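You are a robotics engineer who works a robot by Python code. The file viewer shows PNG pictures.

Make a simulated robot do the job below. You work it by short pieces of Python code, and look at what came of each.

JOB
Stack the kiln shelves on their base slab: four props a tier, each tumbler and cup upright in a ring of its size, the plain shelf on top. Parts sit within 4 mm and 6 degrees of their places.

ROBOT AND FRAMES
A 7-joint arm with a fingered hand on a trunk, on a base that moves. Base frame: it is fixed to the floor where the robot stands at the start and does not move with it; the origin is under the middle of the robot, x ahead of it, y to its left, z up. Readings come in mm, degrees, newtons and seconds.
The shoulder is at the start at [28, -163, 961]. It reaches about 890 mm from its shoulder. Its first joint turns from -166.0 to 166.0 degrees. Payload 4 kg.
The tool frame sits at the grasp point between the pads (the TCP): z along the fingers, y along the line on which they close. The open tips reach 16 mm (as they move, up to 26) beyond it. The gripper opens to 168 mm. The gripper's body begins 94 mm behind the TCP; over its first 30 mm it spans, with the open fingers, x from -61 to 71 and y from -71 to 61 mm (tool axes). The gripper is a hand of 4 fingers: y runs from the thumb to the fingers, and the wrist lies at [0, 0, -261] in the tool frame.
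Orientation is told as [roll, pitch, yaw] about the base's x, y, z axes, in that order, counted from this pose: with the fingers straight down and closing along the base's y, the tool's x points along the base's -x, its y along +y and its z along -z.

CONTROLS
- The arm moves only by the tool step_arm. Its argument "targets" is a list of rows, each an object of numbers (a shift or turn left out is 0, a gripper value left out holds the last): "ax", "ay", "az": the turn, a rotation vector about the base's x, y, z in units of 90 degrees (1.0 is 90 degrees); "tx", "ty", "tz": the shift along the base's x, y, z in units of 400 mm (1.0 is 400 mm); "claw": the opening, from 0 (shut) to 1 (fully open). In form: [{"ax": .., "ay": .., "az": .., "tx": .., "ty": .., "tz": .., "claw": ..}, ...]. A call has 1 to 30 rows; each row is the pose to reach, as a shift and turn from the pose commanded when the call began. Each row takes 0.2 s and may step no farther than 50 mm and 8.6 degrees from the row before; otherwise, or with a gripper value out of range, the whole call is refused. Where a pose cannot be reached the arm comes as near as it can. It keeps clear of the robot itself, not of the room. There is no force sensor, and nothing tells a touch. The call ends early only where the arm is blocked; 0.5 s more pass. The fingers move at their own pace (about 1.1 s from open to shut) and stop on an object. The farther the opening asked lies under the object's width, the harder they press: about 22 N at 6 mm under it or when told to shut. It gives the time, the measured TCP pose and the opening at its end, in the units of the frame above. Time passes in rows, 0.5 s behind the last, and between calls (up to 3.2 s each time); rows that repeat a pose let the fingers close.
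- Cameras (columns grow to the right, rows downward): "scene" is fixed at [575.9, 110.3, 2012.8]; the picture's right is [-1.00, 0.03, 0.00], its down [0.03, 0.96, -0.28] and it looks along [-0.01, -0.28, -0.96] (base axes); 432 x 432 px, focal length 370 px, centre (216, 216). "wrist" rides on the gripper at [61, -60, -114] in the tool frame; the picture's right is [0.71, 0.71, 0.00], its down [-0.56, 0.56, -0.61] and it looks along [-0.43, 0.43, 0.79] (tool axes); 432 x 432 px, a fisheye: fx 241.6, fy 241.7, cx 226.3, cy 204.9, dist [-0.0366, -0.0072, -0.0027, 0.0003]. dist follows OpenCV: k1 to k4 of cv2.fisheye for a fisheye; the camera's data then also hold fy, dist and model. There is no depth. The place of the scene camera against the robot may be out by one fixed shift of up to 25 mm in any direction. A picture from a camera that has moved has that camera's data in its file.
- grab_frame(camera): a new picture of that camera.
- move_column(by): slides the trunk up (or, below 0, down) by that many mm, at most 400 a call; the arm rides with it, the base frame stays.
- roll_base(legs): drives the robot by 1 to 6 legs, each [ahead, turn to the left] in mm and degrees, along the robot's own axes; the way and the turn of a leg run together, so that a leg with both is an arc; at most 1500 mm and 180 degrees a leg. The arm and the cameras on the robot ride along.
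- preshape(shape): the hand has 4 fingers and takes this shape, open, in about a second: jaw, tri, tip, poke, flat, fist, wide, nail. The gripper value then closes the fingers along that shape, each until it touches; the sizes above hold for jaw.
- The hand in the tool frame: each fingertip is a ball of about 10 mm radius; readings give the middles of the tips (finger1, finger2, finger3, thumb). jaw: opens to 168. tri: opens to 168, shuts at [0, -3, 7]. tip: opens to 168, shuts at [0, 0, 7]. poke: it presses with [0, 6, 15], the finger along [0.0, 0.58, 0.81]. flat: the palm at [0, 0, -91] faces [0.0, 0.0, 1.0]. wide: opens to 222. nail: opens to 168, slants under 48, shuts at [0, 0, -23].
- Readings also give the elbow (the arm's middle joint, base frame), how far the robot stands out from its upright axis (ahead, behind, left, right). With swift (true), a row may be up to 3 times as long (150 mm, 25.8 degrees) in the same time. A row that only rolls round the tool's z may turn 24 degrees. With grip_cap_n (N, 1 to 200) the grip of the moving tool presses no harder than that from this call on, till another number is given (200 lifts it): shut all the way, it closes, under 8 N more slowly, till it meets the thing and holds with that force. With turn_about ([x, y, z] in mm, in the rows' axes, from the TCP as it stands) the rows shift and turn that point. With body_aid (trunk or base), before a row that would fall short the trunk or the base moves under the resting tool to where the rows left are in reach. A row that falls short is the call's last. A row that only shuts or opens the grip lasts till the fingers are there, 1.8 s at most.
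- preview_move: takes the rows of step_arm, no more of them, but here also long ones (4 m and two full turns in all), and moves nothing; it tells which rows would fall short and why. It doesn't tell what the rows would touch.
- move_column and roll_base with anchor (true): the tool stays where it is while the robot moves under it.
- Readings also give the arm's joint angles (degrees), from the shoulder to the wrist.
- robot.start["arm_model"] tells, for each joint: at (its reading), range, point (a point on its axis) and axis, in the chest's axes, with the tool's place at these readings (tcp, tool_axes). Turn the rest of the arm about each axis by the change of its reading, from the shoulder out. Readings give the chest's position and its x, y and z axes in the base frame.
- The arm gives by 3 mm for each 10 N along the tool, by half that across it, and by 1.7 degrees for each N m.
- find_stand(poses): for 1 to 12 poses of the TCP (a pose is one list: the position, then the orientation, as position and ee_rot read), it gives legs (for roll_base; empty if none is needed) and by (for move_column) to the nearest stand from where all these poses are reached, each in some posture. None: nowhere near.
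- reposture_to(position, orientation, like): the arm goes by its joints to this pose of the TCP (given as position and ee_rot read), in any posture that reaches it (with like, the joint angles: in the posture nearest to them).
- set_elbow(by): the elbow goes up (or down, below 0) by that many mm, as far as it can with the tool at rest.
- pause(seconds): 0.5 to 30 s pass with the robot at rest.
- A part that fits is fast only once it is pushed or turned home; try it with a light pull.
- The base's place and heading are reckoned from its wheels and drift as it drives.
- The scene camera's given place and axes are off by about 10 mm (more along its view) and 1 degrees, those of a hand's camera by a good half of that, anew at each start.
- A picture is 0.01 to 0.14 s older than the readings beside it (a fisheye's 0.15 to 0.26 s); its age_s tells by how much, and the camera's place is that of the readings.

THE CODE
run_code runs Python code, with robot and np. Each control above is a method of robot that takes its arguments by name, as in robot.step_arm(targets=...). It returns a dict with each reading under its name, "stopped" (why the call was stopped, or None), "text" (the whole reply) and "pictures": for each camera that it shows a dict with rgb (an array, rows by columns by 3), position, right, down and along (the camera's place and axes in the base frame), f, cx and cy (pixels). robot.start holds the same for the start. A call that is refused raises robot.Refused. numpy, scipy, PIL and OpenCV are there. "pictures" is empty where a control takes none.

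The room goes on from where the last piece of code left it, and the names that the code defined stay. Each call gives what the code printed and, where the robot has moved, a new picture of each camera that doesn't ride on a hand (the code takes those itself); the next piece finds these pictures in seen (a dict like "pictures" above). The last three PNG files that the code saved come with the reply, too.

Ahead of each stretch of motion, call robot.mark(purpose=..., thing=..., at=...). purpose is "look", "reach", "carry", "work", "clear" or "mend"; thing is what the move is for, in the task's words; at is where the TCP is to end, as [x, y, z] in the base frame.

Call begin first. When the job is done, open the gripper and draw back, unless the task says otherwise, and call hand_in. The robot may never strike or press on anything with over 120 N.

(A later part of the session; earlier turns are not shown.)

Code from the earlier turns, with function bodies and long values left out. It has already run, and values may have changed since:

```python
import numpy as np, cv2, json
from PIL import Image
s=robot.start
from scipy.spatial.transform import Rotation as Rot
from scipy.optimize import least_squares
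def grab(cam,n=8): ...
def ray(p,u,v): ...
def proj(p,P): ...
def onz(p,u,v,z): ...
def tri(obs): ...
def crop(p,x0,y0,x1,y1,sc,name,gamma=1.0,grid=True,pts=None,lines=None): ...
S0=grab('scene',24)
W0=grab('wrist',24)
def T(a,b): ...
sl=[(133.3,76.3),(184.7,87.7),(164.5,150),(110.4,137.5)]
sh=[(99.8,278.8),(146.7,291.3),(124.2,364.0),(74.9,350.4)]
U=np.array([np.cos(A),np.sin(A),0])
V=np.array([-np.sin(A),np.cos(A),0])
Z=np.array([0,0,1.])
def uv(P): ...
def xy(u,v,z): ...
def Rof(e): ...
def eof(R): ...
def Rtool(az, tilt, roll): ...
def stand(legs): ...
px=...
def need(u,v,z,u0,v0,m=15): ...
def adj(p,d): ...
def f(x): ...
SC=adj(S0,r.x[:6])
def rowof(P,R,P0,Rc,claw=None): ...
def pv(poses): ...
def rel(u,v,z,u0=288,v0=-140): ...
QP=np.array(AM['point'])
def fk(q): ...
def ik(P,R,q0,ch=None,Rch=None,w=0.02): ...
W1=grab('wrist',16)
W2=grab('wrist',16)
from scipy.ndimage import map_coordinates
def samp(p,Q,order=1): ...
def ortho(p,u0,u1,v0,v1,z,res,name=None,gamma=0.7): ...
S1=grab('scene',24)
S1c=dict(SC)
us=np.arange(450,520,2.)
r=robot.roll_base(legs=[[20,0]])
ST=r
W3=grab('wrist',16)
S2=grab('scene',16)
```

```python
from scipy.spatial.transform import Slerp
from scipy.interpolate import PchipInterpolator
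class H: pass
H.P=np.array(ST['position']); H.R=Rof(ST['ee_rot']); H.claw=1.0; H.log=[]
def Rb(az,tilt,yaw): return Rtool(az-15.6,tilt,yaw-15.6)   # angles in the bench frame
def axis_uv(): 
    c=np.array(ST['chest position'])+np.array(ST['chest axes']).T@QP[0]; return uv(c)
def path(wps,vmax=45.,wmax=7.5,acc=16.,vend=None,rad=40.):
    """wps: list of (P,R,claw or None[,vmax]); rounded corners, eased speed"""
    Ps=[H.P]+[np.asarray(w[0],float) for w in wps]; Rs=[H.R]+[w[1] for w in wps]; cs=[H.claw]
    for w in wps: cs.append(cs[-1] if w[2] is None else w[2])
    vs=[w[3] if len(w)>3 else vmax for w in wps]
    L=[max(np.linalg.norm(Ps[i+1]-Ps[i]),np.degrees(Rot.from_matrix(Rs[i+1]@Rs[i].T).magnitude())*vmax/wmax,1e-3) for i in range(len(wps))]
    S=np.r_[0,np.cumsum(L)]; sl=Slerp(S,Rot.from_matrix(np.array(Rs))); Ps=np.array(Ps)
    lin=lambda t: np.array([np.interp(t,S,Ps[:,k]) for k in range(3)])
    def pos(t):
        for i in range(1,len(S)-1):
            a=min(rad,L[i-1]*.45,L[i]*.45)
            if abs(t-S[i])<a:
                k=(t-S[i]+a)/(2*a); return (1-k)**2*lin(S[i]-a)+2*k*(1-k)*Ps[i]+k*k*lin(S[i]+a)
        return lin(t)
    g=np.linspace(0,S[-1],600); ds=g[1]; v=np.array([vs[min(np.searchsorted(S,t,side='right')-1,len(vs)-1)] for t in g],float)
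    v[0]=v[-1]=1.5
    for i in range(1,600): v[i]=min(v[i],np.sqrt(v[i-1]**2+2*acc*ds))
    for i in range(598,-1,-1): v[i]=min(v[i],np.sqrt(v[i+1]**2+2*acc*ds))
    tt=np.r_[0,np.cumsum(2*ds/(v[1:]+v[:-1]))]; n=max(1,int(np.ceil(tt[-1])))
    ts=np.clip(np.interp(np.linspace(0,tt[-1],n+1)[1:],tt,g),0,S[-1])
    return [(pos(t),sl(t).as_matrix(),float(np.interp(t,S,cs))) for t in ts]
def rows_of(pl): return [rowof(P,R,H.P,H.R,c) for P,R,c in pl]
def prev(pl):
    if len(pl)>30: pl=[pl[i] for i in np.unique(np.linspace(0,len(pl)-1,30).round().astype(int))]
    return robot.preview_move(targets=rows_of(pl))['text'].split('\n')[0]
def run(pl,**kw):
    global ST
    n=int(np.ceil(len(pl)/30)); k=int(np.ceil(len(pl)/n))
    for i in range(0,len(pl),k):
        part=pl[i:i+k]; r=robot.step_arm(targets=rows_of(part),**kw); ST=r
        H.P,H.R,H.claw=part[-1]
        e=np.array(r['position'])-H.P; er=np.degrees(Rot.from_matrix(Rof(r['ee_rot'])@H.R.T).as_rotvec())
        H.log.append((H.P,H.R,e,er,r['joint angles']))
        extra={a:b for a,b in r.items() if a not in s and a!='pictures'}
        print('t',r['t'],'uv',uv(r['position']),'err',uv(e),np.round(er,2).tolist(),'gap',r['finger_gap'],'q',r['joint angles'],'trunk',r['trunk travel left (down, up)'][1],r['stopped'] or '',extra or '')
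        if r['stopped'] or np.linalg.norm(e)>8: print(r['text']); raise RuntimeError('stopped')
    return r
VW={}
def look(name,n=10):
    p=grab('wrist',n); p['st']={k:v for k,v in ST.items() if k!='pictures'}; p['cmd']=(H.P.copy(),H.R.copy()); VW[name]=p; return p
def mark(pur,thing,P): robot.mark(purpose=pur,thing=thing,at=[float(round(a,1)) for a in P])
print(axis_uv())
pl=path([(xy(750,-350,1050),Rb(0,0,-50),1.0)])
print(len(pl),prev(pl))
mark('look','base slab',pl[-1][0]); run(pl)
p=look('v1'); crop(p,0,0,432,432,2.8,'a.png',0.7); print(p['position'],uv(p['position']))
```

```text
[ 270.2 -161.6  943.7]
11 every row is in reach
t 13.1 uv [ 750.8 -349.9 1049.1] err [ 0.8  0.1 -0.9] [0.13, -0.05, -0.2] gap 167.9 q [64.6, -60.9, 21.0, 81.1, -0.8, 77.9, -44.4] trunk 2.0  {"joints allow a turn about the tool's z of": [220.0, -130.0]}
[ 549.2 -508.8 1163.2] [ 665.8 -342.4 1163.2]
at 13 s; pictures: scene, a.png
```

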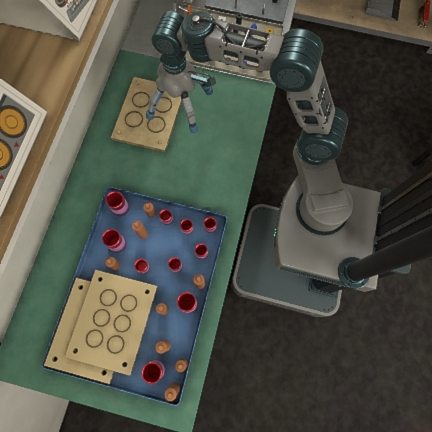

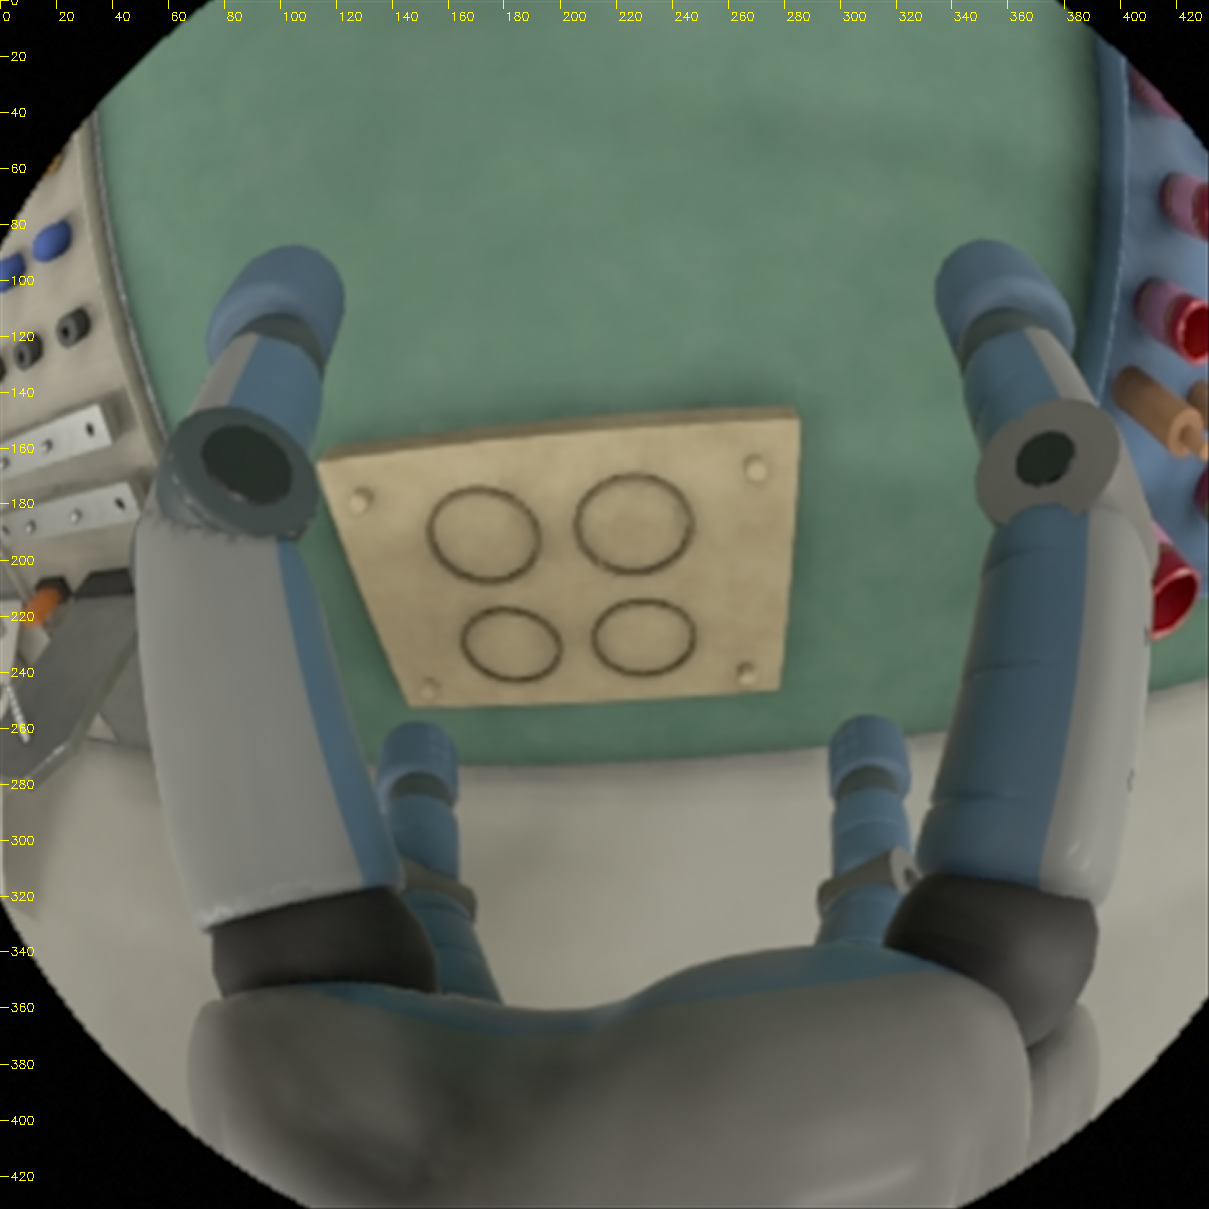

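```python
def mount(p):
    R=Rof(p['st']['ee_rot']); return R.T@(p['position']-np.array(p['st']['position'])), R.T@np.stack([p['right'],p['down'],p['along']],1)
ms=[mount(p) for p in (W1,W2,W3,VW['v1'])]
MP=np.mean([m[0] for m in ms],0); MR=Rot.from_matrix(np.array([m[1] for m in ms])).mean().as_matrix()
print([m[0] for m in ms]); print(np.round(MR,4).tolist())
def camat(P,R,d=None,rgb=None):
    d=np.zeros(6) if d is None else d
    Rm=R@MR@Rot.from_rotvec(np.radians(d[3:6])).as_matrix()
    return dict(position=P+R@(MP+d[:3]),right=Rm[:,0],down=Rm[:,1],along=Rm[:,2],f=241.6,fy=241.7,cx=226.3,cy=204.9,dist=W0['dist'],model='fisheye',rgb=rgb)
ct=camat(np.zeros(3),np.eye(3))
def onpl(p,u,v,ax,val):
    d=ray(p,u,v); return p['position']+d*(val-p['position'][ax])/d[ax]
for nm,q,ax,val in [('thumb mid',(88.3,165.7),0,14),('f1 mid',(373,163.5),1,-12),('thumb knuckle',(115,345),0,12),('f1 knuckle',(355,335),1,-12),('f2 mid',(322.5,311),0,12),('tipend',(105,88),0,0),('tip l',(74,122),0,0),('tip r',(123,105),0,0),('l',(47,200),0,0),('r',(112,200),0,0),('l',(73,330),0,0),('r',(143,315),0,0)]:
    print(nm,onpl(ct,*q,ax,val))
crop(VW['v1'],105,135,295,265,6.5,'a.png',1.0)
```

```text
[array([  61.3,  -60.7, -115.1]), array([  61.6,  -62.2, -112.4]), array([  60.9,  -61. , -114.4]), array([  60.4,  -60.2, -114.1])]
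[[0.7067, -0.558, -0.435], [0.7075, 0.5579, 0.4338], [0.0007, -0.6144, 0.789]]
thumb mid [ 14.  -69.2 -60.7]
f1 mid [ 72.  -12.  -59.9]
thumb knuckle [  12.   -44.4 -101.1]
f1 knuckle [  48.5  -12.  -100.6]
f2 mid [ 12.   69.2 -54.4]
tipend [  0.  -99.4  16.7]
tip l [  0.  -90.8 -28.8]
tip r [  0.  -82.7  13.6]
l [  0.  -75.2 -69.1]
r [  0.  -56.7 -51.9]
l [  0.  -52.  -99.2]
r [  0.  -34.  -85.5]
at 13 s; pictures: a.png
```

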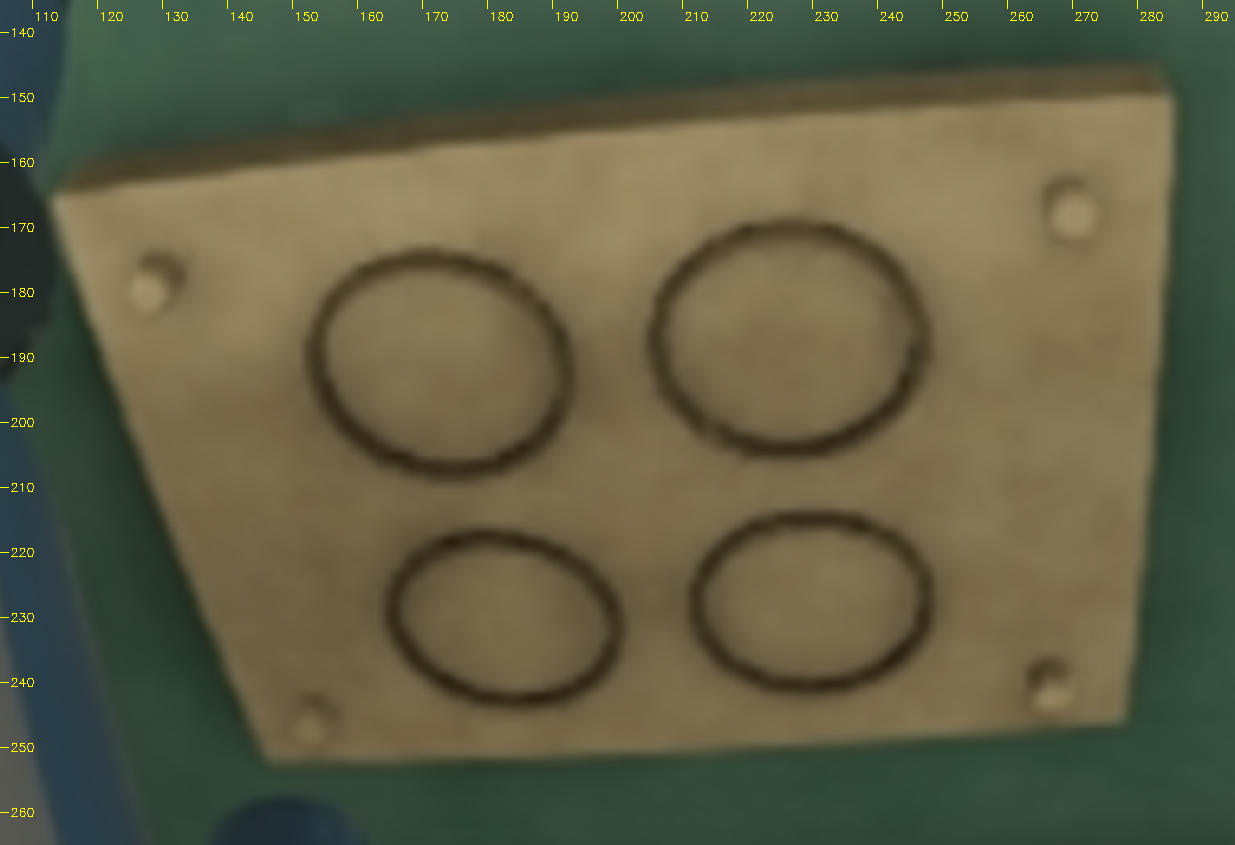

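```python
from scipy.ndimage import gaussian_filter1d
for p in (W0,W1,W2,W3,VW['v1']): print(p['position'],np.round(p['along'],4).tolist())
def circ(c,r,n,a0=0,a1=2*np.pi,Rm=None):
    a=a0+(a1-a0)*(np.arange(n)+.5)/n; e1,e2=(U,V) if Rm is None else (Rm[:,0],Rm[:,1])
    return c+r*(np.cos(a)[:,None]*e1+np.sin(a)[:,None]*e2), -np.sin(a)[:,None]*e1+np.cos(a)[:,None]*e2
def seg(a,b,n,m=0.06):
    t=np.linspace(m,1-m,n)[:,None]; return a+(b-a)*t, np.tile((b-a)/np.linalg.norm(b-a),(n,1))
def frame(M,k):
    Rm=np.stack([U,V,Z],1)@Rot.from_euler('xyz',[M.get(k+'.rx',0),M.get(k+'.ry',0),M[k+'.a']],degrees=True).as_matrix()
    return xy(M[k+'.u'],M[k+'.v'],M[k+'.z']),Rm
SG=[(1,-1),(1,1),(-1,1),(-1,-1)]  # FR FL NL NR
def plate_curves(M,k,cam):
    c,Rm=frame(M,k); out=[]; t='SL' if k=='SL' else 'SH'
    L=lambda a,b,z=0: c+Rm@[a,b,z]
    cs=[L(a*M[t+'.hu'],b*M[t+'.hv']) for a,b in SG]
    for i in range(4): out.append(seg(cs[i],cs[(i+1)%4],20)+('e',0.5))
    if k=='SL':
        for a,b in SG: out.append(circ(L(a*M['SL.ru'],b*M['SL.rv']),M['SL.rr'],28,Rm=Rm)+('r',1.))
    else:
        if k=='RS':
            for a in(-1,1):
                for b in(-1,0,1): out.append(circ(L(a*M['SH.ru'],b*M['SH.rv']),M['SH.rr'],24,Rm=Rm)+('r',1.))
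        for a,b in SG: out.append(circ(L(a*M['pu'],b*M['pv']),M['SH.hr'],10,Rm=Rm)+('e',0.7))
    return out
def cyl_geo(M,k):
    t=k[0]; ax=Z+np.radians(M.get(k+'.tu',0))*U+np.radians(M.get(k+'.tv',0))*V; ax=ax/np.linalg.norm(ax)
    return xy(M[k+'.u'],M[k+'.v'],M.get(k+'.z',M['floor'])),ax,M['P.r' if t in 'LS' else t+'.r'],M[t+'.h']
def cyl_curves(M,k,cam,geo=None):
    b,ax,r,h=cyl_geo(M,k) if geo is None else geo; t=k[0]
    d=cam['position']-b; d=d-(d@ax)*ax; D=np.linalg.norm(d); e1=d/D; e2=np.cross(ax,e1); Rm=np.stack([e1,e2,ax],1)
    def sil(r,z0,z1,n,w):
        a=np.arccos(min(r/D,0.999))
        return [seg(b+r*(np.cos(a)*e1+sg*np.sin(a)*e2)+z0*ax,b+r*(np.cos(a)*e1+sg*np.sin(a)*e2)+z1*ax,n,0.1)+('e',w) for sg in(-1,1)]
    out=sil(r,0,h,14 if h>80 else 8,1.)
    a=np.arccos(min(r/D,0.999))
    out.append(circ(b,r,10,-a*.85,a*.85,Rm)+('e',0.6))
    if t in 'LS':
        out.append(circ(b+h*ax,r,10,-a*.8,a*.8,Rm)+('e',0.3))
        out.append(circ(b+h*ax,r,4,a*1.1,np.radians(135),Rm)+('e',0.6)); out.append(circ(b+h*ax,r,4,-np.radians(135),-a*1.1,Rm)+('e',0.6))
    else: out.append(circ(b+h*ax,r,14,a*1.1,2*np.pi-a*1.1,Rm)+('e',0.8))
    return out
def curves(M,k,cam): return plate_curves(M,k,cam) if k in('SL','RS','PS') else cyl_curves(M,k,cam)
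def finger_caps(tips):
    caps=[]
    for t in np.asarray(tips,float):
        r=np.hypot(t[0],t[1]); e=np.array([t[0],t[1],0])/r; kn=46*e+[0,0,-101]
        d=t-kn; L=np.linalg.norm(d); nrm=np.cross(np.cross(d,e),d); nrm/=np.linalg.norm(nrm)
        bow=np.sqrt(max(119.5**2-L**2,0))/2
        m1=kn+d*0.40+nrm*bow*.8; m2=kn+d*0.73+nrm*bow*.7
        caps+=[(kn,m1,13.),(m1,m2,12.),(m2,t,12.)]
    return caps
def segdist(A,B,C,D):
    """distance between segments A-B (arrays) and C-D"""
    d1=B-A; d2=D-C; r=A-C; a=(d1*d1).sum(-1); e=(d2*d2).sum(-1); f=(r*d2).sum(-1); c=(d1*r).sum(-1); b=(d1*d2).sum(-1)
    s_=np.clip((b*f-c*e)/np.maximum(a*e-b*b,1e-9),0,1); t=np.clip((b*s_+f)/e,0,1); s_=np.clip((b*t-c)/a,0,1)
    return np.linalg.norm(r+d1*s_[...,None]-d2*t[...,None],axis=-1)
def vis(M,k,P,cam,v,objs):
    ok=np.ones(len(P),bool); C=cam['position']; q=proj(cam,P)
    ok&=(q>4).all(1)&(q<427).all(1)
    if cam.get('model')=='fisheye':
        ok&=(np.hypot(q[:,0]-226,q[:,1]-205)<235)&(q[:,1]<np.where(q[:,0]>240,332,348))
        R=v['R']; T_=v['P']
        for a,b,r in finger_caps(v['st']['fingertips']): ok&=segdist(P,C+0*P,T_+R@a,T_+R@b)>r+3
    ts=np.linspace(0,1,160)[1:]**2; Q=P[:,None]+(C-P)[:,None]*ts[None,:,None]
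    for o in objs:
        if o==k: continue
        if o in('SL','RS','PS'):
            c,Rm=frame(M,o); p0=(P-c)@Rm; c0=(C-c)@Rm; t=(0-p0[:,2])/(c0[2]-p0[:,2]); x=p0+(c0-p0)*t[:,None]
            ok&=~((p0[:,2]<-3)&(abs(x[:,0])<M['SH.hu']+4)&(abs(x[:,1])<M['SH.hv']+4))
        else:
            b,ax,r,h=cyl_geo(M,o); z=(Q-b)@ax; rr=np.linalg.norm(Q-b-z[...,None]*ax,axis=-1)
            ok&=~(((rr<r+3)&(z>-1)&(z<h+2))|((o[0] in 'LS')&(rr<9)&(z>0)&(z<h+23))).any(1)
    return ok
def measure(cam,P,Tn,kind,rng):
    q=proj(cam,P); t=proj(cam,P+0.5*Tn)-q; t/=np.linalg.norm(t,axis=1)[:,None]+1e-9; n=np.c_[-t[:,1],t[:,0]]
    o=np.arange(-rng-1,rng+1.01,0.25); G=q[:,None,None]+n[:,None,None]*o[None,:,None,None]+t[:,None,None]*np.array([-.7,0,.7])[None,None,:,None]
    I=np.stack([map_coordinates(cam['spl'][c],[G[...,1],G[...,0]],order=3,prefilter=False,mode='nearest') for c in range(3)],-1).mean(2)
    if kind=='r': S=gaussian_filter1d(I.mean(-1),3.5,axis=1,order=2)*16*1.5
    else: S=np.linalg.norm(gaussian_filter1d(I,1.5,axis=1,order=1),axis=-1)*4
    Sw=S*np.exp(-0.5*(o/(rng*0.9))**2); Sw[:,:4]=0; Sw[:,-4:]=0
    i=np.clip(Sw.argmax(1),4,len(o)-5); j=np.arange(len(P))
    for _ in range(3): i=np.clip(i+(S[j,i+1]>S[j,i])-(S[j,i-1]>S[j,i]).astype(int),2,len(o)-3)
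    a,b,c=S[j,i-1],S[j,i],S[j,i+1]; ok=(b>=a)&(b>=c)&(b>3.)
    off=o[i]+0.25*0.5*(a-c)/np.minimum(a-2*b+c,-1e-9)
    return q+n*off[:,None],n,ok,b
from scipy.ndimage import spline_filter
def prep(p):
    if 'spl' not in p: p['spl']=[spline_filter(p['rgb'][...,c].astype(float)) for c in range(3)]
    if p.get('model')=='fisheye' and 'P' not in p:
        Rc_=np.stack([p['right'],p['down'],p['along']],1); R1=Rot.from_matrix(Rc_@MR.T); R2=Rot.from_matrix(Rof(p['st']['ee_rot']))
        p['R']=Rot.concatenate([R1,R2]).mean().as_matrix(); p['P']=(p['position']-p['R']@MP+np.array(p['st']['position']))/2
    return p
def getcam(M,n):
    p=VW[n]; g=lambda k: np.array([M.get(k+str(i),0.) for i in range(6)])
    if p.get('model')=='fisheye':
        d=g(n+'.'); c=camat(p['P']+d[:3],Rot.from_rotvec(np.radians(d[3:])).as_matrix()@p['R'],g('cam.'),p['rgb'])
    else: c=adj(p,g('sc.'))
    c['spl']=p['spl']; return c
PRI={}
def collect(M,n,keys,objs,rng):
    cam=getcam(M,n); out=[]
    for k in keys:
        cv=curves(M,k,cam); P=np.concatenate([c[0] for c in cv]); ok=vis(M,k,P,cam,VW[n],objs)
        if ok.sum()<4: continue
        ms=[measure(cam,c[0],c[1],c[2],rng) for c in cv]
        w=np.concatenate([np.full(len(c[0]),c[3]) for c in cv]); ok&=np.concatenate([m[2] for m in ms])
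        w=w*np.clip(np.concatenate([m[3] for m in ms])/10,0.4,1)
        if ok.sum()>3: out.append((k,ok,np.concatenate([m[0] for m in ms])[ok],np.concatenate([m[1] for m in ms])[ok],w[ok]))
    return out
def fit(M,views,free,rngs=(4,2.5,1.5),sig=0.5,verbose=True):
    """views: {name:(keys,occluders)}"""
    for n in views: prep(VW[n])
    for rng in rngs:
        ob={n:collect(M,n,ks,oc,rng) for n,(ks,oc) in views.items()}
        blocks=[(n,o) for n in ob for o in ob[n]]
        def blk(M,n,o,cams):
            if n not in cams: cams[n]=getcam(M,n)
            k,ok,q,nn,w=o; P=np.concatenate([c[0] for c in curves(M,k,cams[n])])[ok]
            return ((proj(cams[n],P)-q)*nn).sum(1)*w/sig
        def dep(f,n,k):
            h=f.split('.')[0]
            if h=='cam': return VW[n].get('model')=='fisheye'
            if h=='sc': return VW[n].get('model')!='fisheye'
            if h in VW: return h==n
            if h in('SH','pu','pv'): return k in('SL','RS','PS')
            if h=='floor': return k not in('SL','RS','PS')
            if h=='P': return k[0] in 'LS' and k!='SL'
            if len(h)==1: return k[0]==h and k!='SL'
            return h==k
        for it_ in range(3):
            cams={}; r0=[blk(M,n,o,cams) for n,o in blocks]; idx=np.r_[0,np.cumsum([len(a) for a in r0])]; rr=np.concatenate(r0)
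            J=np.zeros((len(rr),len(free)))
            for j,f in enumerate(free):
                M2=dict(M); M2[f]=M.get(f,0.)+0.01; c2={} if f.split('.')[0] in('cam','sc') or f.split('.')[0] in VW else cams
                for b,(n,o) in enumerate(blocks):
                    if dep(f,n,o[0]): J[idx[b]:idx[b+1],j]=(blk(M2,n,o,c2)-r0[b])/0.01
            pm=np.array([PRI.get(f,(M.get(f,0.),20.)) for f in free]); x=np.array([M.get(f,0.) for f in free]); dx=np.zeros(len(free))
            for _ in range(4):
                w=1/(1+((rr+J@dx)/(0.5*rng))**2); A=(J.T*w)@J+np.diag(1/pm[:,1]**2); dx=np.linalg.solve(A,-(J.T*w)@rr-(x-pm[:,0])/pm[:,1]**2)
            for f,a in zip(free,x+dx): M[f]=float(a)
            if abs(dx).max()<0.05: break
    sd=np.sqrt(np.diag(np.linalg.inv(A))); fit.sd=dict(zip(free,sd)); fit.ob=ob
    if verbose:
        print(' '.join('%s/%s:%d,%.2f'%(n,o[0],len(a),np.median(abs(a*sig/o[4]))) for (n,o),a in zip(blocks,r0)))
        print('  '.join('%s %.2f±%.1f'%(f,M[f],e) for f,e in zip(free,sd) if verbose>1 or f.split('.')[0] not in VW))
def show(M,n,keys,objs,box,sc,name,gamma=0.7):
    prep(VW[n]); cam=getcam(M,n); pts=[]
    for k in keys:
        P=np.concatenate([c[0] for c in curves(M,k,cam)]); pts.append(proj(cam,P[vis(M,k,P,cam,VW[n],objs)]))
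    crop(VW[n],*box,sc,name,gamma,pts=np.concatenate(pts))
def vfree(n,sp=0.7,sr=0.1):
    for i in range(6): PRI[n+'.'+str(i)]=(0.,sp if i<3 else sr)
    return [n+'.'+str(i) for i in range(6)]
CAMF=['cam.'+str(i) for i in range(6)]; SCF=['sc.'+str(i) for i in range(6)]
for i in range(6): PRI['cam.%d'%i]=(0.,3.5 if i<3 else 0.5); PRI['sc.%d'%i]=(0.,18 if i<3 else 1.)
VW['s0']=S0; VW['w3']=W3; prep(S0); prep(W3); prep(VW['v1'])
cam=getcam({},'v1')
for z in (865,872,880):
    C=np.array([uv(onz(cam,*q,z)) for q in [(145.7,252.5),(278.2,246.3),(285.6,149.7),(112.7,165)]]); print(z,C.tolist().__repr__()[:0],C[:,:2].ravel(),np.linalg.norm(C-np.roll(C,1,0),axis=1))
    print(np.array([uv(onz(cam,*q,z))[:2] for q in [(182.7,230.3),(229.8,227.7),(226.5,187),(173,191.3)]]).ravel(),np.array([uv(onz(cam,*q,z+3))[:2] for q in [(153.2,245.7),(266.6,239.8),(269.8,166.8),(129,178)]]).ravel())
```

```text
[ 177.1 -365.4 1255.9] [0.4348, 0.4345, -0.7888]
[ 178.4 -365.8 1323.3] [0.4345, 0.4338, -0.7893]
[ 203.  -606.6 1321.5] [0.5434, 0.288, -0.7885]
[ 220.2 -611.8 1322.3] [0.5449, 0.2859, -0.7883]
[ 549.2 -508.8 1163.2] [0.5756, -0.2165, -0.7886]
865  [1000.6 -532.5 1003.3 -275.3  808.3 -272.7  804.6 -526.8] [196.1 257.2 195.  254.2]
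[ 945.2 -443.2  946.  -361.4  863.2 -359.5  862.9 -441.4] [ 978.3 -508.3  979.5 -298.3  832.4 -295.5  829.2 -504.8]
872  [ 992.8 -528.   995.3 -276.9  804.9 -274.3  801.3 -522.5] [191.5 251.1 190.4 248.2]
[ 938.6 -440.8  939.4 -361.   858.6 -359.1  858.3 -439.1] [ 970.9 -504.3  972.1 -299.4  828.4 -296.7  825.3 -500.9]
880  [ 983.8 -522.9  986.3 -278.7  801.1 -276.2  797.6 -517.5] [186.3 244.2 185.2 241.4]
[ 931.1 -438.1  931.9 -360.5  853.3 -358.6  853.  -436.5] [ 962.4 -499.8  963.6 -300.6  823.9 -297.9  820.8 -496.5]
at 13 s; pictures: none, as the robot has not moved
```

```python
ob=[('SLFR',{'s0':(140.6,99.2),'v1':(182.7,230.3)}),('SLFL',{'s0':(133.4,118.6),'v1':(229.8,227.7),'w3':(139.7,251.5)}),('SLNL',{'s0':(155.8,124),'v1':(226.5,187),'w3':(153.5,238.3)}),('SLNR',{'s0':(162.6,104.3),'v1':(173,191.3),'w3':(129.5,223)}),
('SLc',{'s0':(164.5,150),'v1':(285.6,149.7),'w3':(190,243.3)}),('SLc',{'s0':(184.7,87.7),'v1':(112.7,165),'w3':(107.7,199.5)}),('SLc',{'s0':(133.3,76.3),'v1':(145.7,252.5)}),
('C',{'s0':px['C3'][:2],'w3':(300,248.5)}),('C',{'s0':px['C2'][:2],'w3':(285.3,263.8)}),('C',{'s0':px['C1'][:2],'w3':(263.3,273),'v1':(426,115.5)}),('C',{'s0':px['C6'][:2],'w3':(287.5,293.5)}),('T',{'s0':px['T1'][:2],'w3':(228.5,303.5)}),('P',{'s0':px['S1'][:2],'w3':(249,289.5)})]
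grp={'S':0,'C':1,'T':2,'P':3}; G=np.array([grp[k[0]] for k,_ in ob]); M={}
def f(x):
    for i in range(6): M['sc.%d'%i]=x[i]; M['cam.%d'%i]=x[6+i]
    cams={n:getcam(M,n) for n in('s0','v1','w3')}; P=np.c_[x[16:].reshape(-1,2),x[12:16][G]]
    return np.r_[np.concatenate([(proj(cams[n],P[i])-q)/0.4 for i,(k,o) in enumerate(ob) for n,q in o.items()]),x[:3]/25,x[3:6]/1.3,x[6:9]/3.5,x[9:12]/0.5]
z0=np.array([872,897,940,935.]); x0=np.r_[np.zeros(12),z0,np.array([onz(SC,*o['s0'],z0[G[i]])[:2] for i,(k,o) in enumerate(ob)]).ravel()]
r=least_squares(f,x0,loss='soft_l1'); f(r.x); print(r.cost,r.x[:16])
sc=getcam(M,'s0'); zs=r.x[12:16]
M.update({'SL.z':zs[0],'floor':zs[1]-44,'C.h':44,'T.h':zs[2]-zs[1]+44,'S.h':zs[3]-zs[1]+44-18,'P.r':14.,'C.r':19.5,'T.r':27.})
M['L.h']=M['S.h']+46
C=np.array([uv(onz(sc,*q,zs[0])) for q in sl]); print(C)
M.update({'SL.u':C[:,0].mean(),'SL.v':C[:,1].mean(),'SL.a':-0.5,'SL.hu':95,'SL.hv':125,'SL.ru':40,'SL.rv':40,'SL.rr':30,'pu':72.5,'pv':102.5})
CY=[k for k in px if k not in('RS','PS')]
for k in CY:
    P=uv(onz(sc,*px[k][:2],M['floor']+M[k[0]+'.h']+(18 if k[0] in 'LS' else 0))); M[k+'.u'],M[k+'.v']=P[:2]
C=np.array([uv(onz(sc,*q,zs[1]-3)) for q in sh]); print(C)
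M.update({'RS.u':C[:,0].mean(),'RS.v':C[:,1].mean(),'RS.z':zs[1]-3,'RS.a':-1,'SH.hu':95,'SH.hv':125,'SH.ru':31,'SH.rv':58,'SH.rr':23,'SH.hr':7})
C=np.array([uv(onz(sc,*q,zs[1]-15)) for q in [(80.2,286.9),(103.7,372.1)]]); print(C)
M.update({'PS.u':C[:,0].mean(),'PS.v':C[:,1].mean(),'PS.z':zs[1]-15,'PS.a':-1})
ALL=CY+['RS','PS','SL']
show(M,'s0',ALL,ALL,(35,180,235,412),5.5,'a.png')
show(M,'w3',ALL,ALL,(90,180,350,340),4.8,'b.png')
```

```text
35.62677676608511 [ 26.1  -1.9   9.3   0.4   0.2   0.8   2.7  -1.6  -0.1   0.   -0.1   0.7 867.2 894.  936.8 929.3]
[[ 991.9 -528.4  867.2]
 [ 798.7 -524.4  867.2]
 [ 803.1 -270.4  867.2]
 [ 996.2 -273.6  867.2]]
[[871.  194.3 891. ]
 [724.2 197.5 891. ]
 [729.1 404.6 891. ]
 [875.7 402.3 891. ]]
[[924.6 230.2 879. ]
 [781.4 439.9 879. ]]
at 13 s; pictures: a.png, b.png
```

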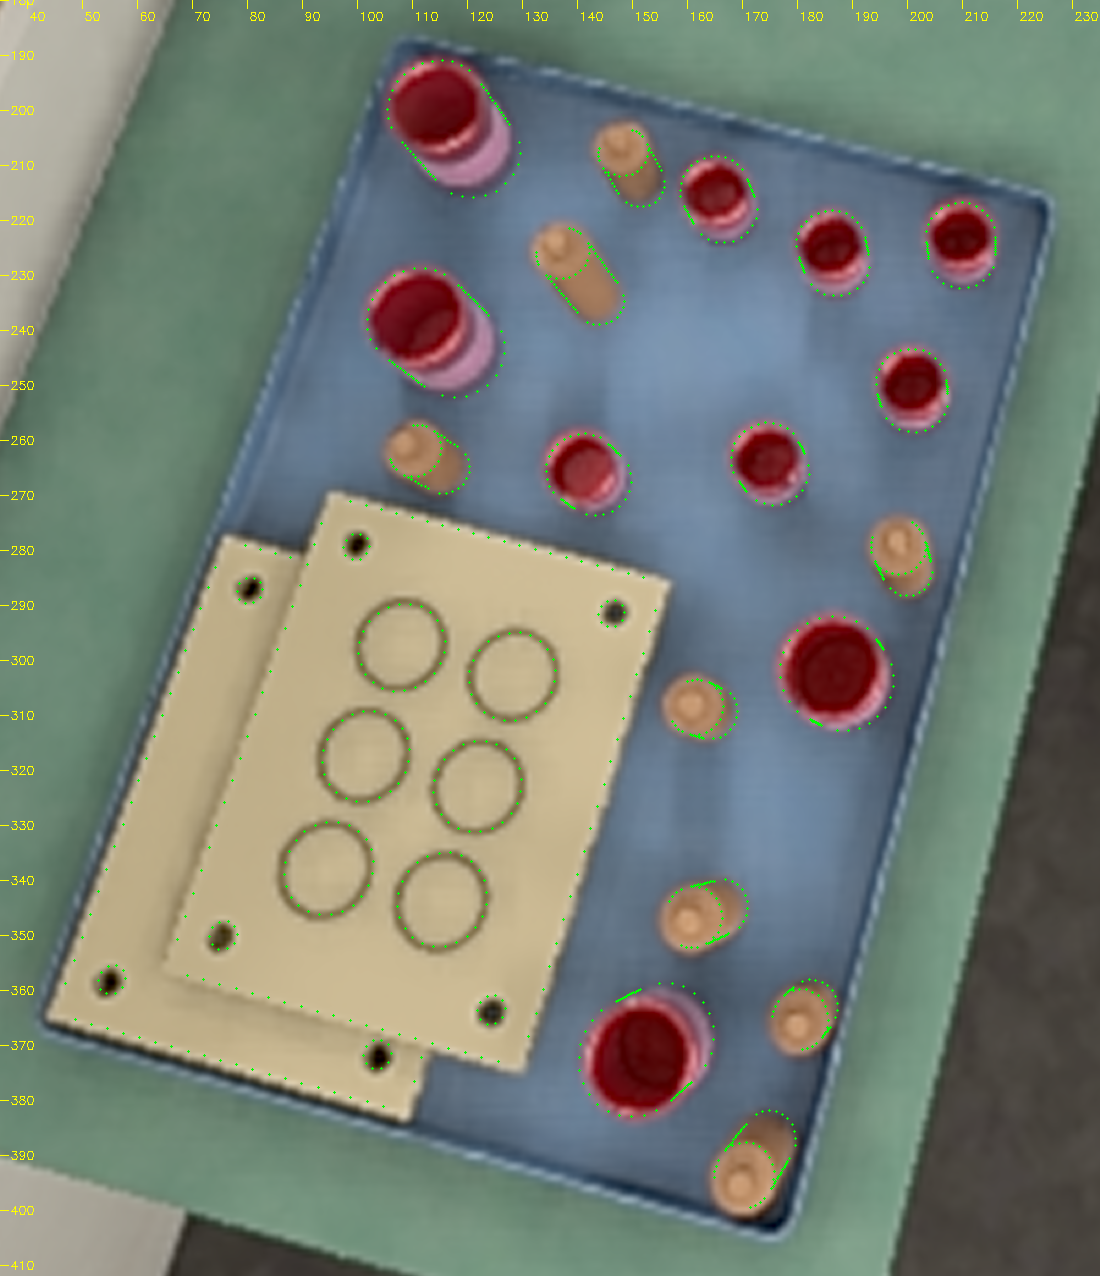

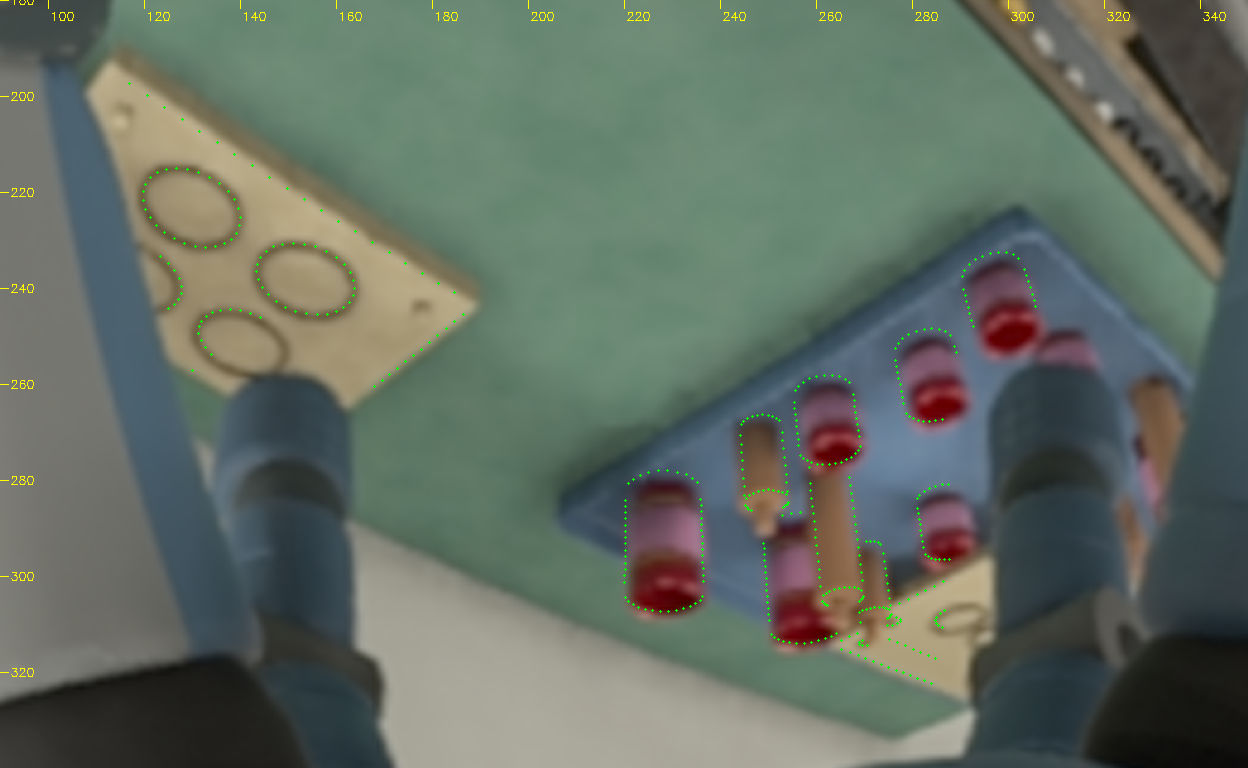

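```python
SLF=['SL.'+a for a in 'u v z a hu hv ru rv rr'.split()]; SHF=['pu','pv']+['SH.'+a for a in 'hu hv ru rv rr hr'.split()]+[k+'.'+a for k in('RS','PS') for a in 'uvza']
CYF=[k+'.'+a for k in CY for a in 'uv']; DIM=['floor','C.h','T.h','S.h','L.h','P.r','C.r','T.r']
M['floor']+=3;M['C.h']-=1
PRI['PS.z']=(879,3)
VS={'s0':(ALL,ALL),'w3':(ALL,ALL),'v1':(['SL'],ALL)}
import time;t0=time.time()
fit(M,VS,CAMF+SCF+SLF+SHF+CYF+DIM+vfree('w3',.5,.07)+vfree('v1',.5,.07),rngs=(2.5,1.5,1.2)); print(time.time()-t0)
def tipz(r): return -86.5+np.sqrt(max(102.5**2-(r-52)**2,1))
def tips_at(r): 
    r=np.broadcast_to(r,4); return [[r[0],0,tipz(r[0])],[0,r[1],tipz(r[1])],[-r[2],0,tipz(r[2])],[0,-r[3],tipz(r[3])]]
def hand_caps(r):
    return finger_caps(tips_at(r))+[(np.array([0,0,-135.]),np.array([0,0,-150.]),45.),(np.array([-45,0,-112.]),np.array([45,0,-112.]),22.),(np.array([0,-45,-112.]),np.array([0,45,-112.]),22.),(np.array([63,-62,-120.]),np.array([50,-50,-140.]),24.)]
def cyld(Q,b,ax,r,h):
    z=(Q-b)@ax; rr=np.linalg.norm(Q-b-z[...,None]*ax,axis=-1); a=rr-r; c=np.maximum(-z,z-h)
    return np.where((a<0)&(c<0),np.maximum(a,c),np.hypot(np.maximum(a,0),np.maximum(c,0)))
def sdf(M,Q,o):
    if o in('SL','RS','PS'):
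        c,Rm=frame(M,o); th=16 if o=='SL' else 12; d=abs((Q-c)@Rm+[0,0,th/2])-[M['SH.hu'],M['SH.hv'],th/2]
        return np.linalg.norm(np.maximum(d,0),axis=-1)+np.minimum(d.max(-1),0)
    b,ax,r,h=cyl_geo(M,o); d=cyld(Q,b,ax,r,h)
    if o[0] in 'LS': d=np.minimum(d,cyld(Q,b,ax,6,h+20))
    return d
def spheres(caps):
    Q=[];r=[]
    for a,b,rr in caps:
        for t in np.linspace(0,1,6): Q.append(a+(b-a)*t); r.append(rr)
    return np.array(Q),np.array(r)
def clear(M,poses,r,objs,extra=None):
    best=(1e9,None)
    for ps in poses:
        Q,rr=spheres(hand_caps(r if r is not None else 10+84*ps[2])+(extra or [])); Qw=Q@ps[1].T+ps[0]
        for o in objs:
            d=(sdf(M,Qw,o)-rr).min()
            if d<best[0]: best=(round(float(d),1),o)
    return best
def azof(u,v): a=axis_uv(); return np.degrees(np.arctan2(v-a[1],u-a[0]))
def tcp_for(G,R,r): return G-R[:,2]*tipz(r)
for k in ['L1','L2','L3','L4']:
    az=azof(M[k+'.u'],M[k+'.v']); G_=xy(M[k+'.u'],M[k+'.v'],M['floor']+M['L.h']-18)
    for tilt in (0,22):
        print(k,round(az),tilt,[clear(M,[(tcp_for(G_,Rb(az,tilt,az+y),24)+Z*h,Rb(az,tilt,az+y)) for h in(0,20,40)],36,[o for o in ALL if o!=k]) for y in (-45,-22,0,22)])
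show(M,'v1',['SL'],ALL,(105,135,295,265),6.5,'a.png')
```

```text
s0/T1:52,0.53 s0/T2:52,0.54 s0/T3:52,0.30 s0/T4:52,0.25 s0/L1:56,0.07 s0/L2:55,0.10 s0/L3:56,0.07 s0/L4:55,0.16 s0/S1:44,0.11 s0/S2:44,0.12 s0/S3:42,0.08 s0/S4:42,0.11 s0/C1:39,0.13 s0/C2:40,0.10 s0/C3:39,0.25 s0/C4:40,0.27 s0/C5:40,0.16 s0/C6:40,0.13 s0/RS:264,0.06 s0/PS:75,0.06 s0/SL:192,0.10 w3/T1:51,0.47 w3/T2:30,0.25 w3/L1:48,0.20 w3/L2:11,0.08 w3/S1:44,0.21 w3/S2:29,0.42 w3/C1:38,0.20 w3/C2:33,0.30 w3/C3:22,0.40 w3/C6:33,0.29 w3/RS:33,0.24 w3/PS:23,0.16 w3/SL:74,0.09 v1/SL:182,0.11
cam.0 0.44±1.9  cam.1 -3.43±2.0  cam.2 -1.60±2.7  cam.3 0.34±0.1  cam.4 -0.04±0.2  cam.5 0.46±0.2  sc.0 7.58±5.3  sc.1 -4.07±4.8  sc.2 7.81±5.8  sc.3 0.45±0.2  sc.4 1.20±0.2  sc.5 0.51±0.2  SL.u 896.73±1.7  SL.v -402.85±1.7  SL.z 869.14±2.6  SL.a -1.19±0.3  SL.hu 96.62±0.6  SL.hv 126.00±0.7  SL.ru 40.59±0.2  SL.rv 40.52±0.2  SL.rr 29.60±0.2  pu 73.09±0.5  pv 103.58±0.6  SH.hu 96.68±0.6  SH.hv 127.22±0.7  SH.ru 31.49±0.2  SH.rv 58.94±0.3  SH.rr 22.67±0.2  SH.hr 6.40±0.3  RS.u 799.15±3.9  RS.v 296.28±3.9  RS.z 890.26±2.7  RS.a -1.18±0.3  PS.u 851.19±4.2  PS.v 331.84±4.0  PS.z 878.00±2.5  PS.a -1.10±0.3  T1.u 886.29±2.8  T1.v -47.23±2.7  T2.u 862.81±3.2  T2.v 71.88±3.1  T3.u 598.41±3.5  T3.v 199.41±3.6  T4.u 644.84±4.3  T4.v 396.52±4.4  L1.u 792.33±2.9  L1.v 21.67±2.9  L2.u 579.54±3.3  L2.v 131.76±3.4  L3.u 633.67±4.0  L3.v 329.75±4.1  L4.u 578.71±4.4  L4.v 434.32±4.6  S1.u 788.76±2.6  S1.v -53.29±2.6  S2.u 849.42±3.4  S2.v 136.95±3.3  S3.u 666.87±3.7  S3.v 231.59±3.7  S4.u 573.19±4.2  S4.v 367.13±4.4  C1.u 731.77±2.6  C1.v -44.27±2.6  C2.u 660.96±2.7  C2.v -29.23±2.7  C3.u 591.25±2.6  C3.v -51.87±2.7  C4.u 597.28±3.0  C4.v 37.30±3.1  C5.u 663.65±3.2  C5.v 95.98±3.2  C6.u 761.13±3.3  C6.v 123.91±3.2  floor 852.05±2.6  C.h 43.65±0.8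  T.h 86.43±1.0  S.h 59.38±1.2  L.h 104.75±1.4  P.r 15.10±0.1  C.r 16.37±0.2  T.r 24.27±0.2
3.9475533962249756
L1 19 0 [(19.6, 'T2'), (20.4, 'S1'), (14.2, 'T2'), (11.8, 'T2')]
L1 19 22 [(21.2, 'S1'), (16.8, 'S1'), (20.2, 'T2'), (17.8, 'T2')]
L2 43 0 [(-1.4, 'T3'), (9.8, 'T3'), (6.3, 'T3'), (-2.7, 'T3')]
L2 43 22 [(2.9, 'T3'), (10.7, 'T3'), (11.2, 'T3'), (3.9, 'T3')]
L3 53 0 [(-2.3, 'T4'), (10.2, 'T4'), (2.0, 'T4'), (-5.5, 'T4')]
L3 53 22 [(1.9, 'T4'), (10.8, 'T4'), (7.6, 'T4'), (1.7, 'T4')]
L4 63 0 [(18.5, 'T4'), (6.1, 'T4'), (2.0, 'T4'), (8.1, 'T4')]
L4 63 22 [(12.2, 'S4'), (4.9, 'T4'), (1.8, 'T4'), (3.9, 'S4')]
at 13 s; pictures: a.png
```

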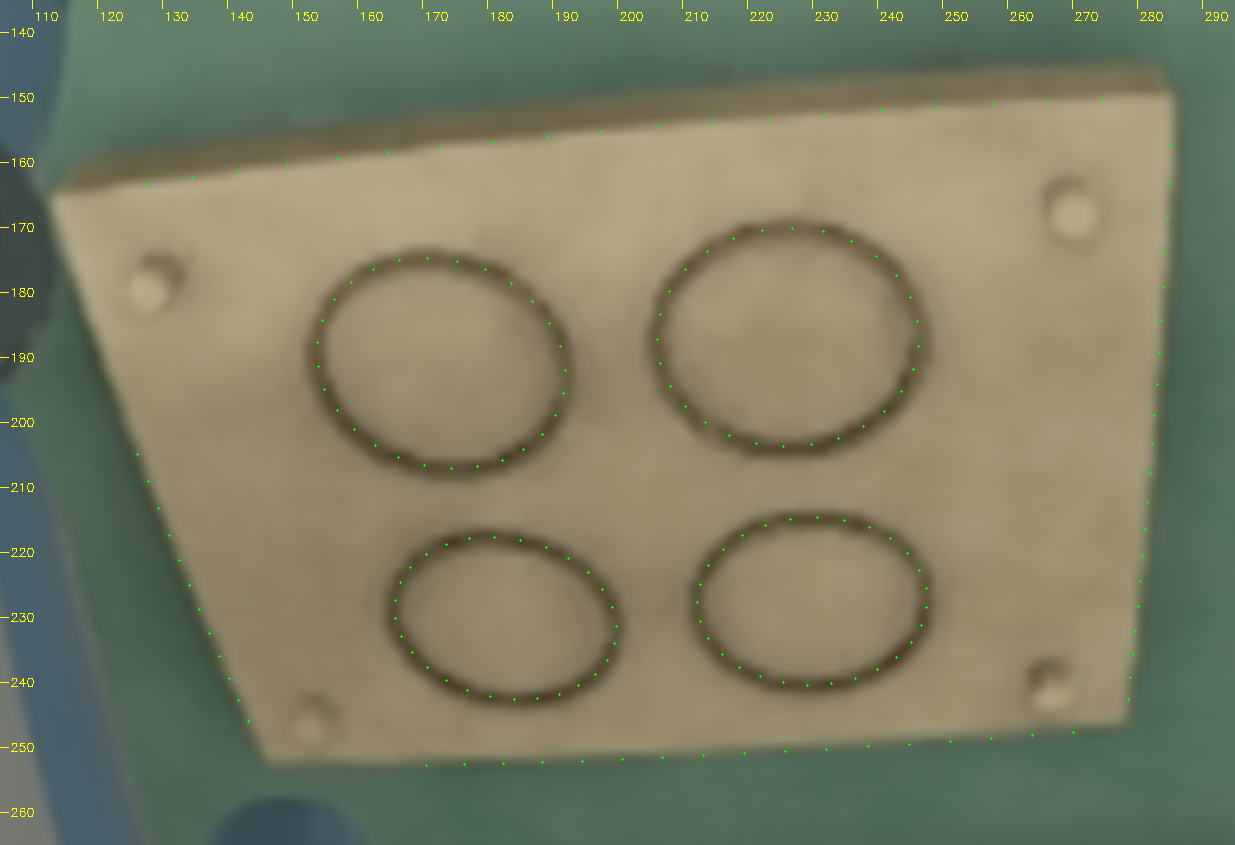

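```python
pl=path([(xy(640,110,1050),Rb(0,0,10),1.0)])
print(len(pl),prev(pl))
mark('reach','tall prop',pl[-1][0]); run(pl)
p=look('v2'); show(M,'v2',ALL,ALL,(0,0,432,432),2.8,'a.png')
```

```text
14 every row is in reach
t 16.3 uv [ 640.1  109.6 1050.4] err [ 0.1 -0.4  0.4] [-0.2, 0.02, 0.2] gap 167.9 q [28.6, -87.8, 22.5, 78.9, 0.5, 78.7, -43.0] trunk 2.0  {"joints allow a turn about the tool's z of": [210.0, -130.0]}
at 16 s; pictures: scene, a.png
```

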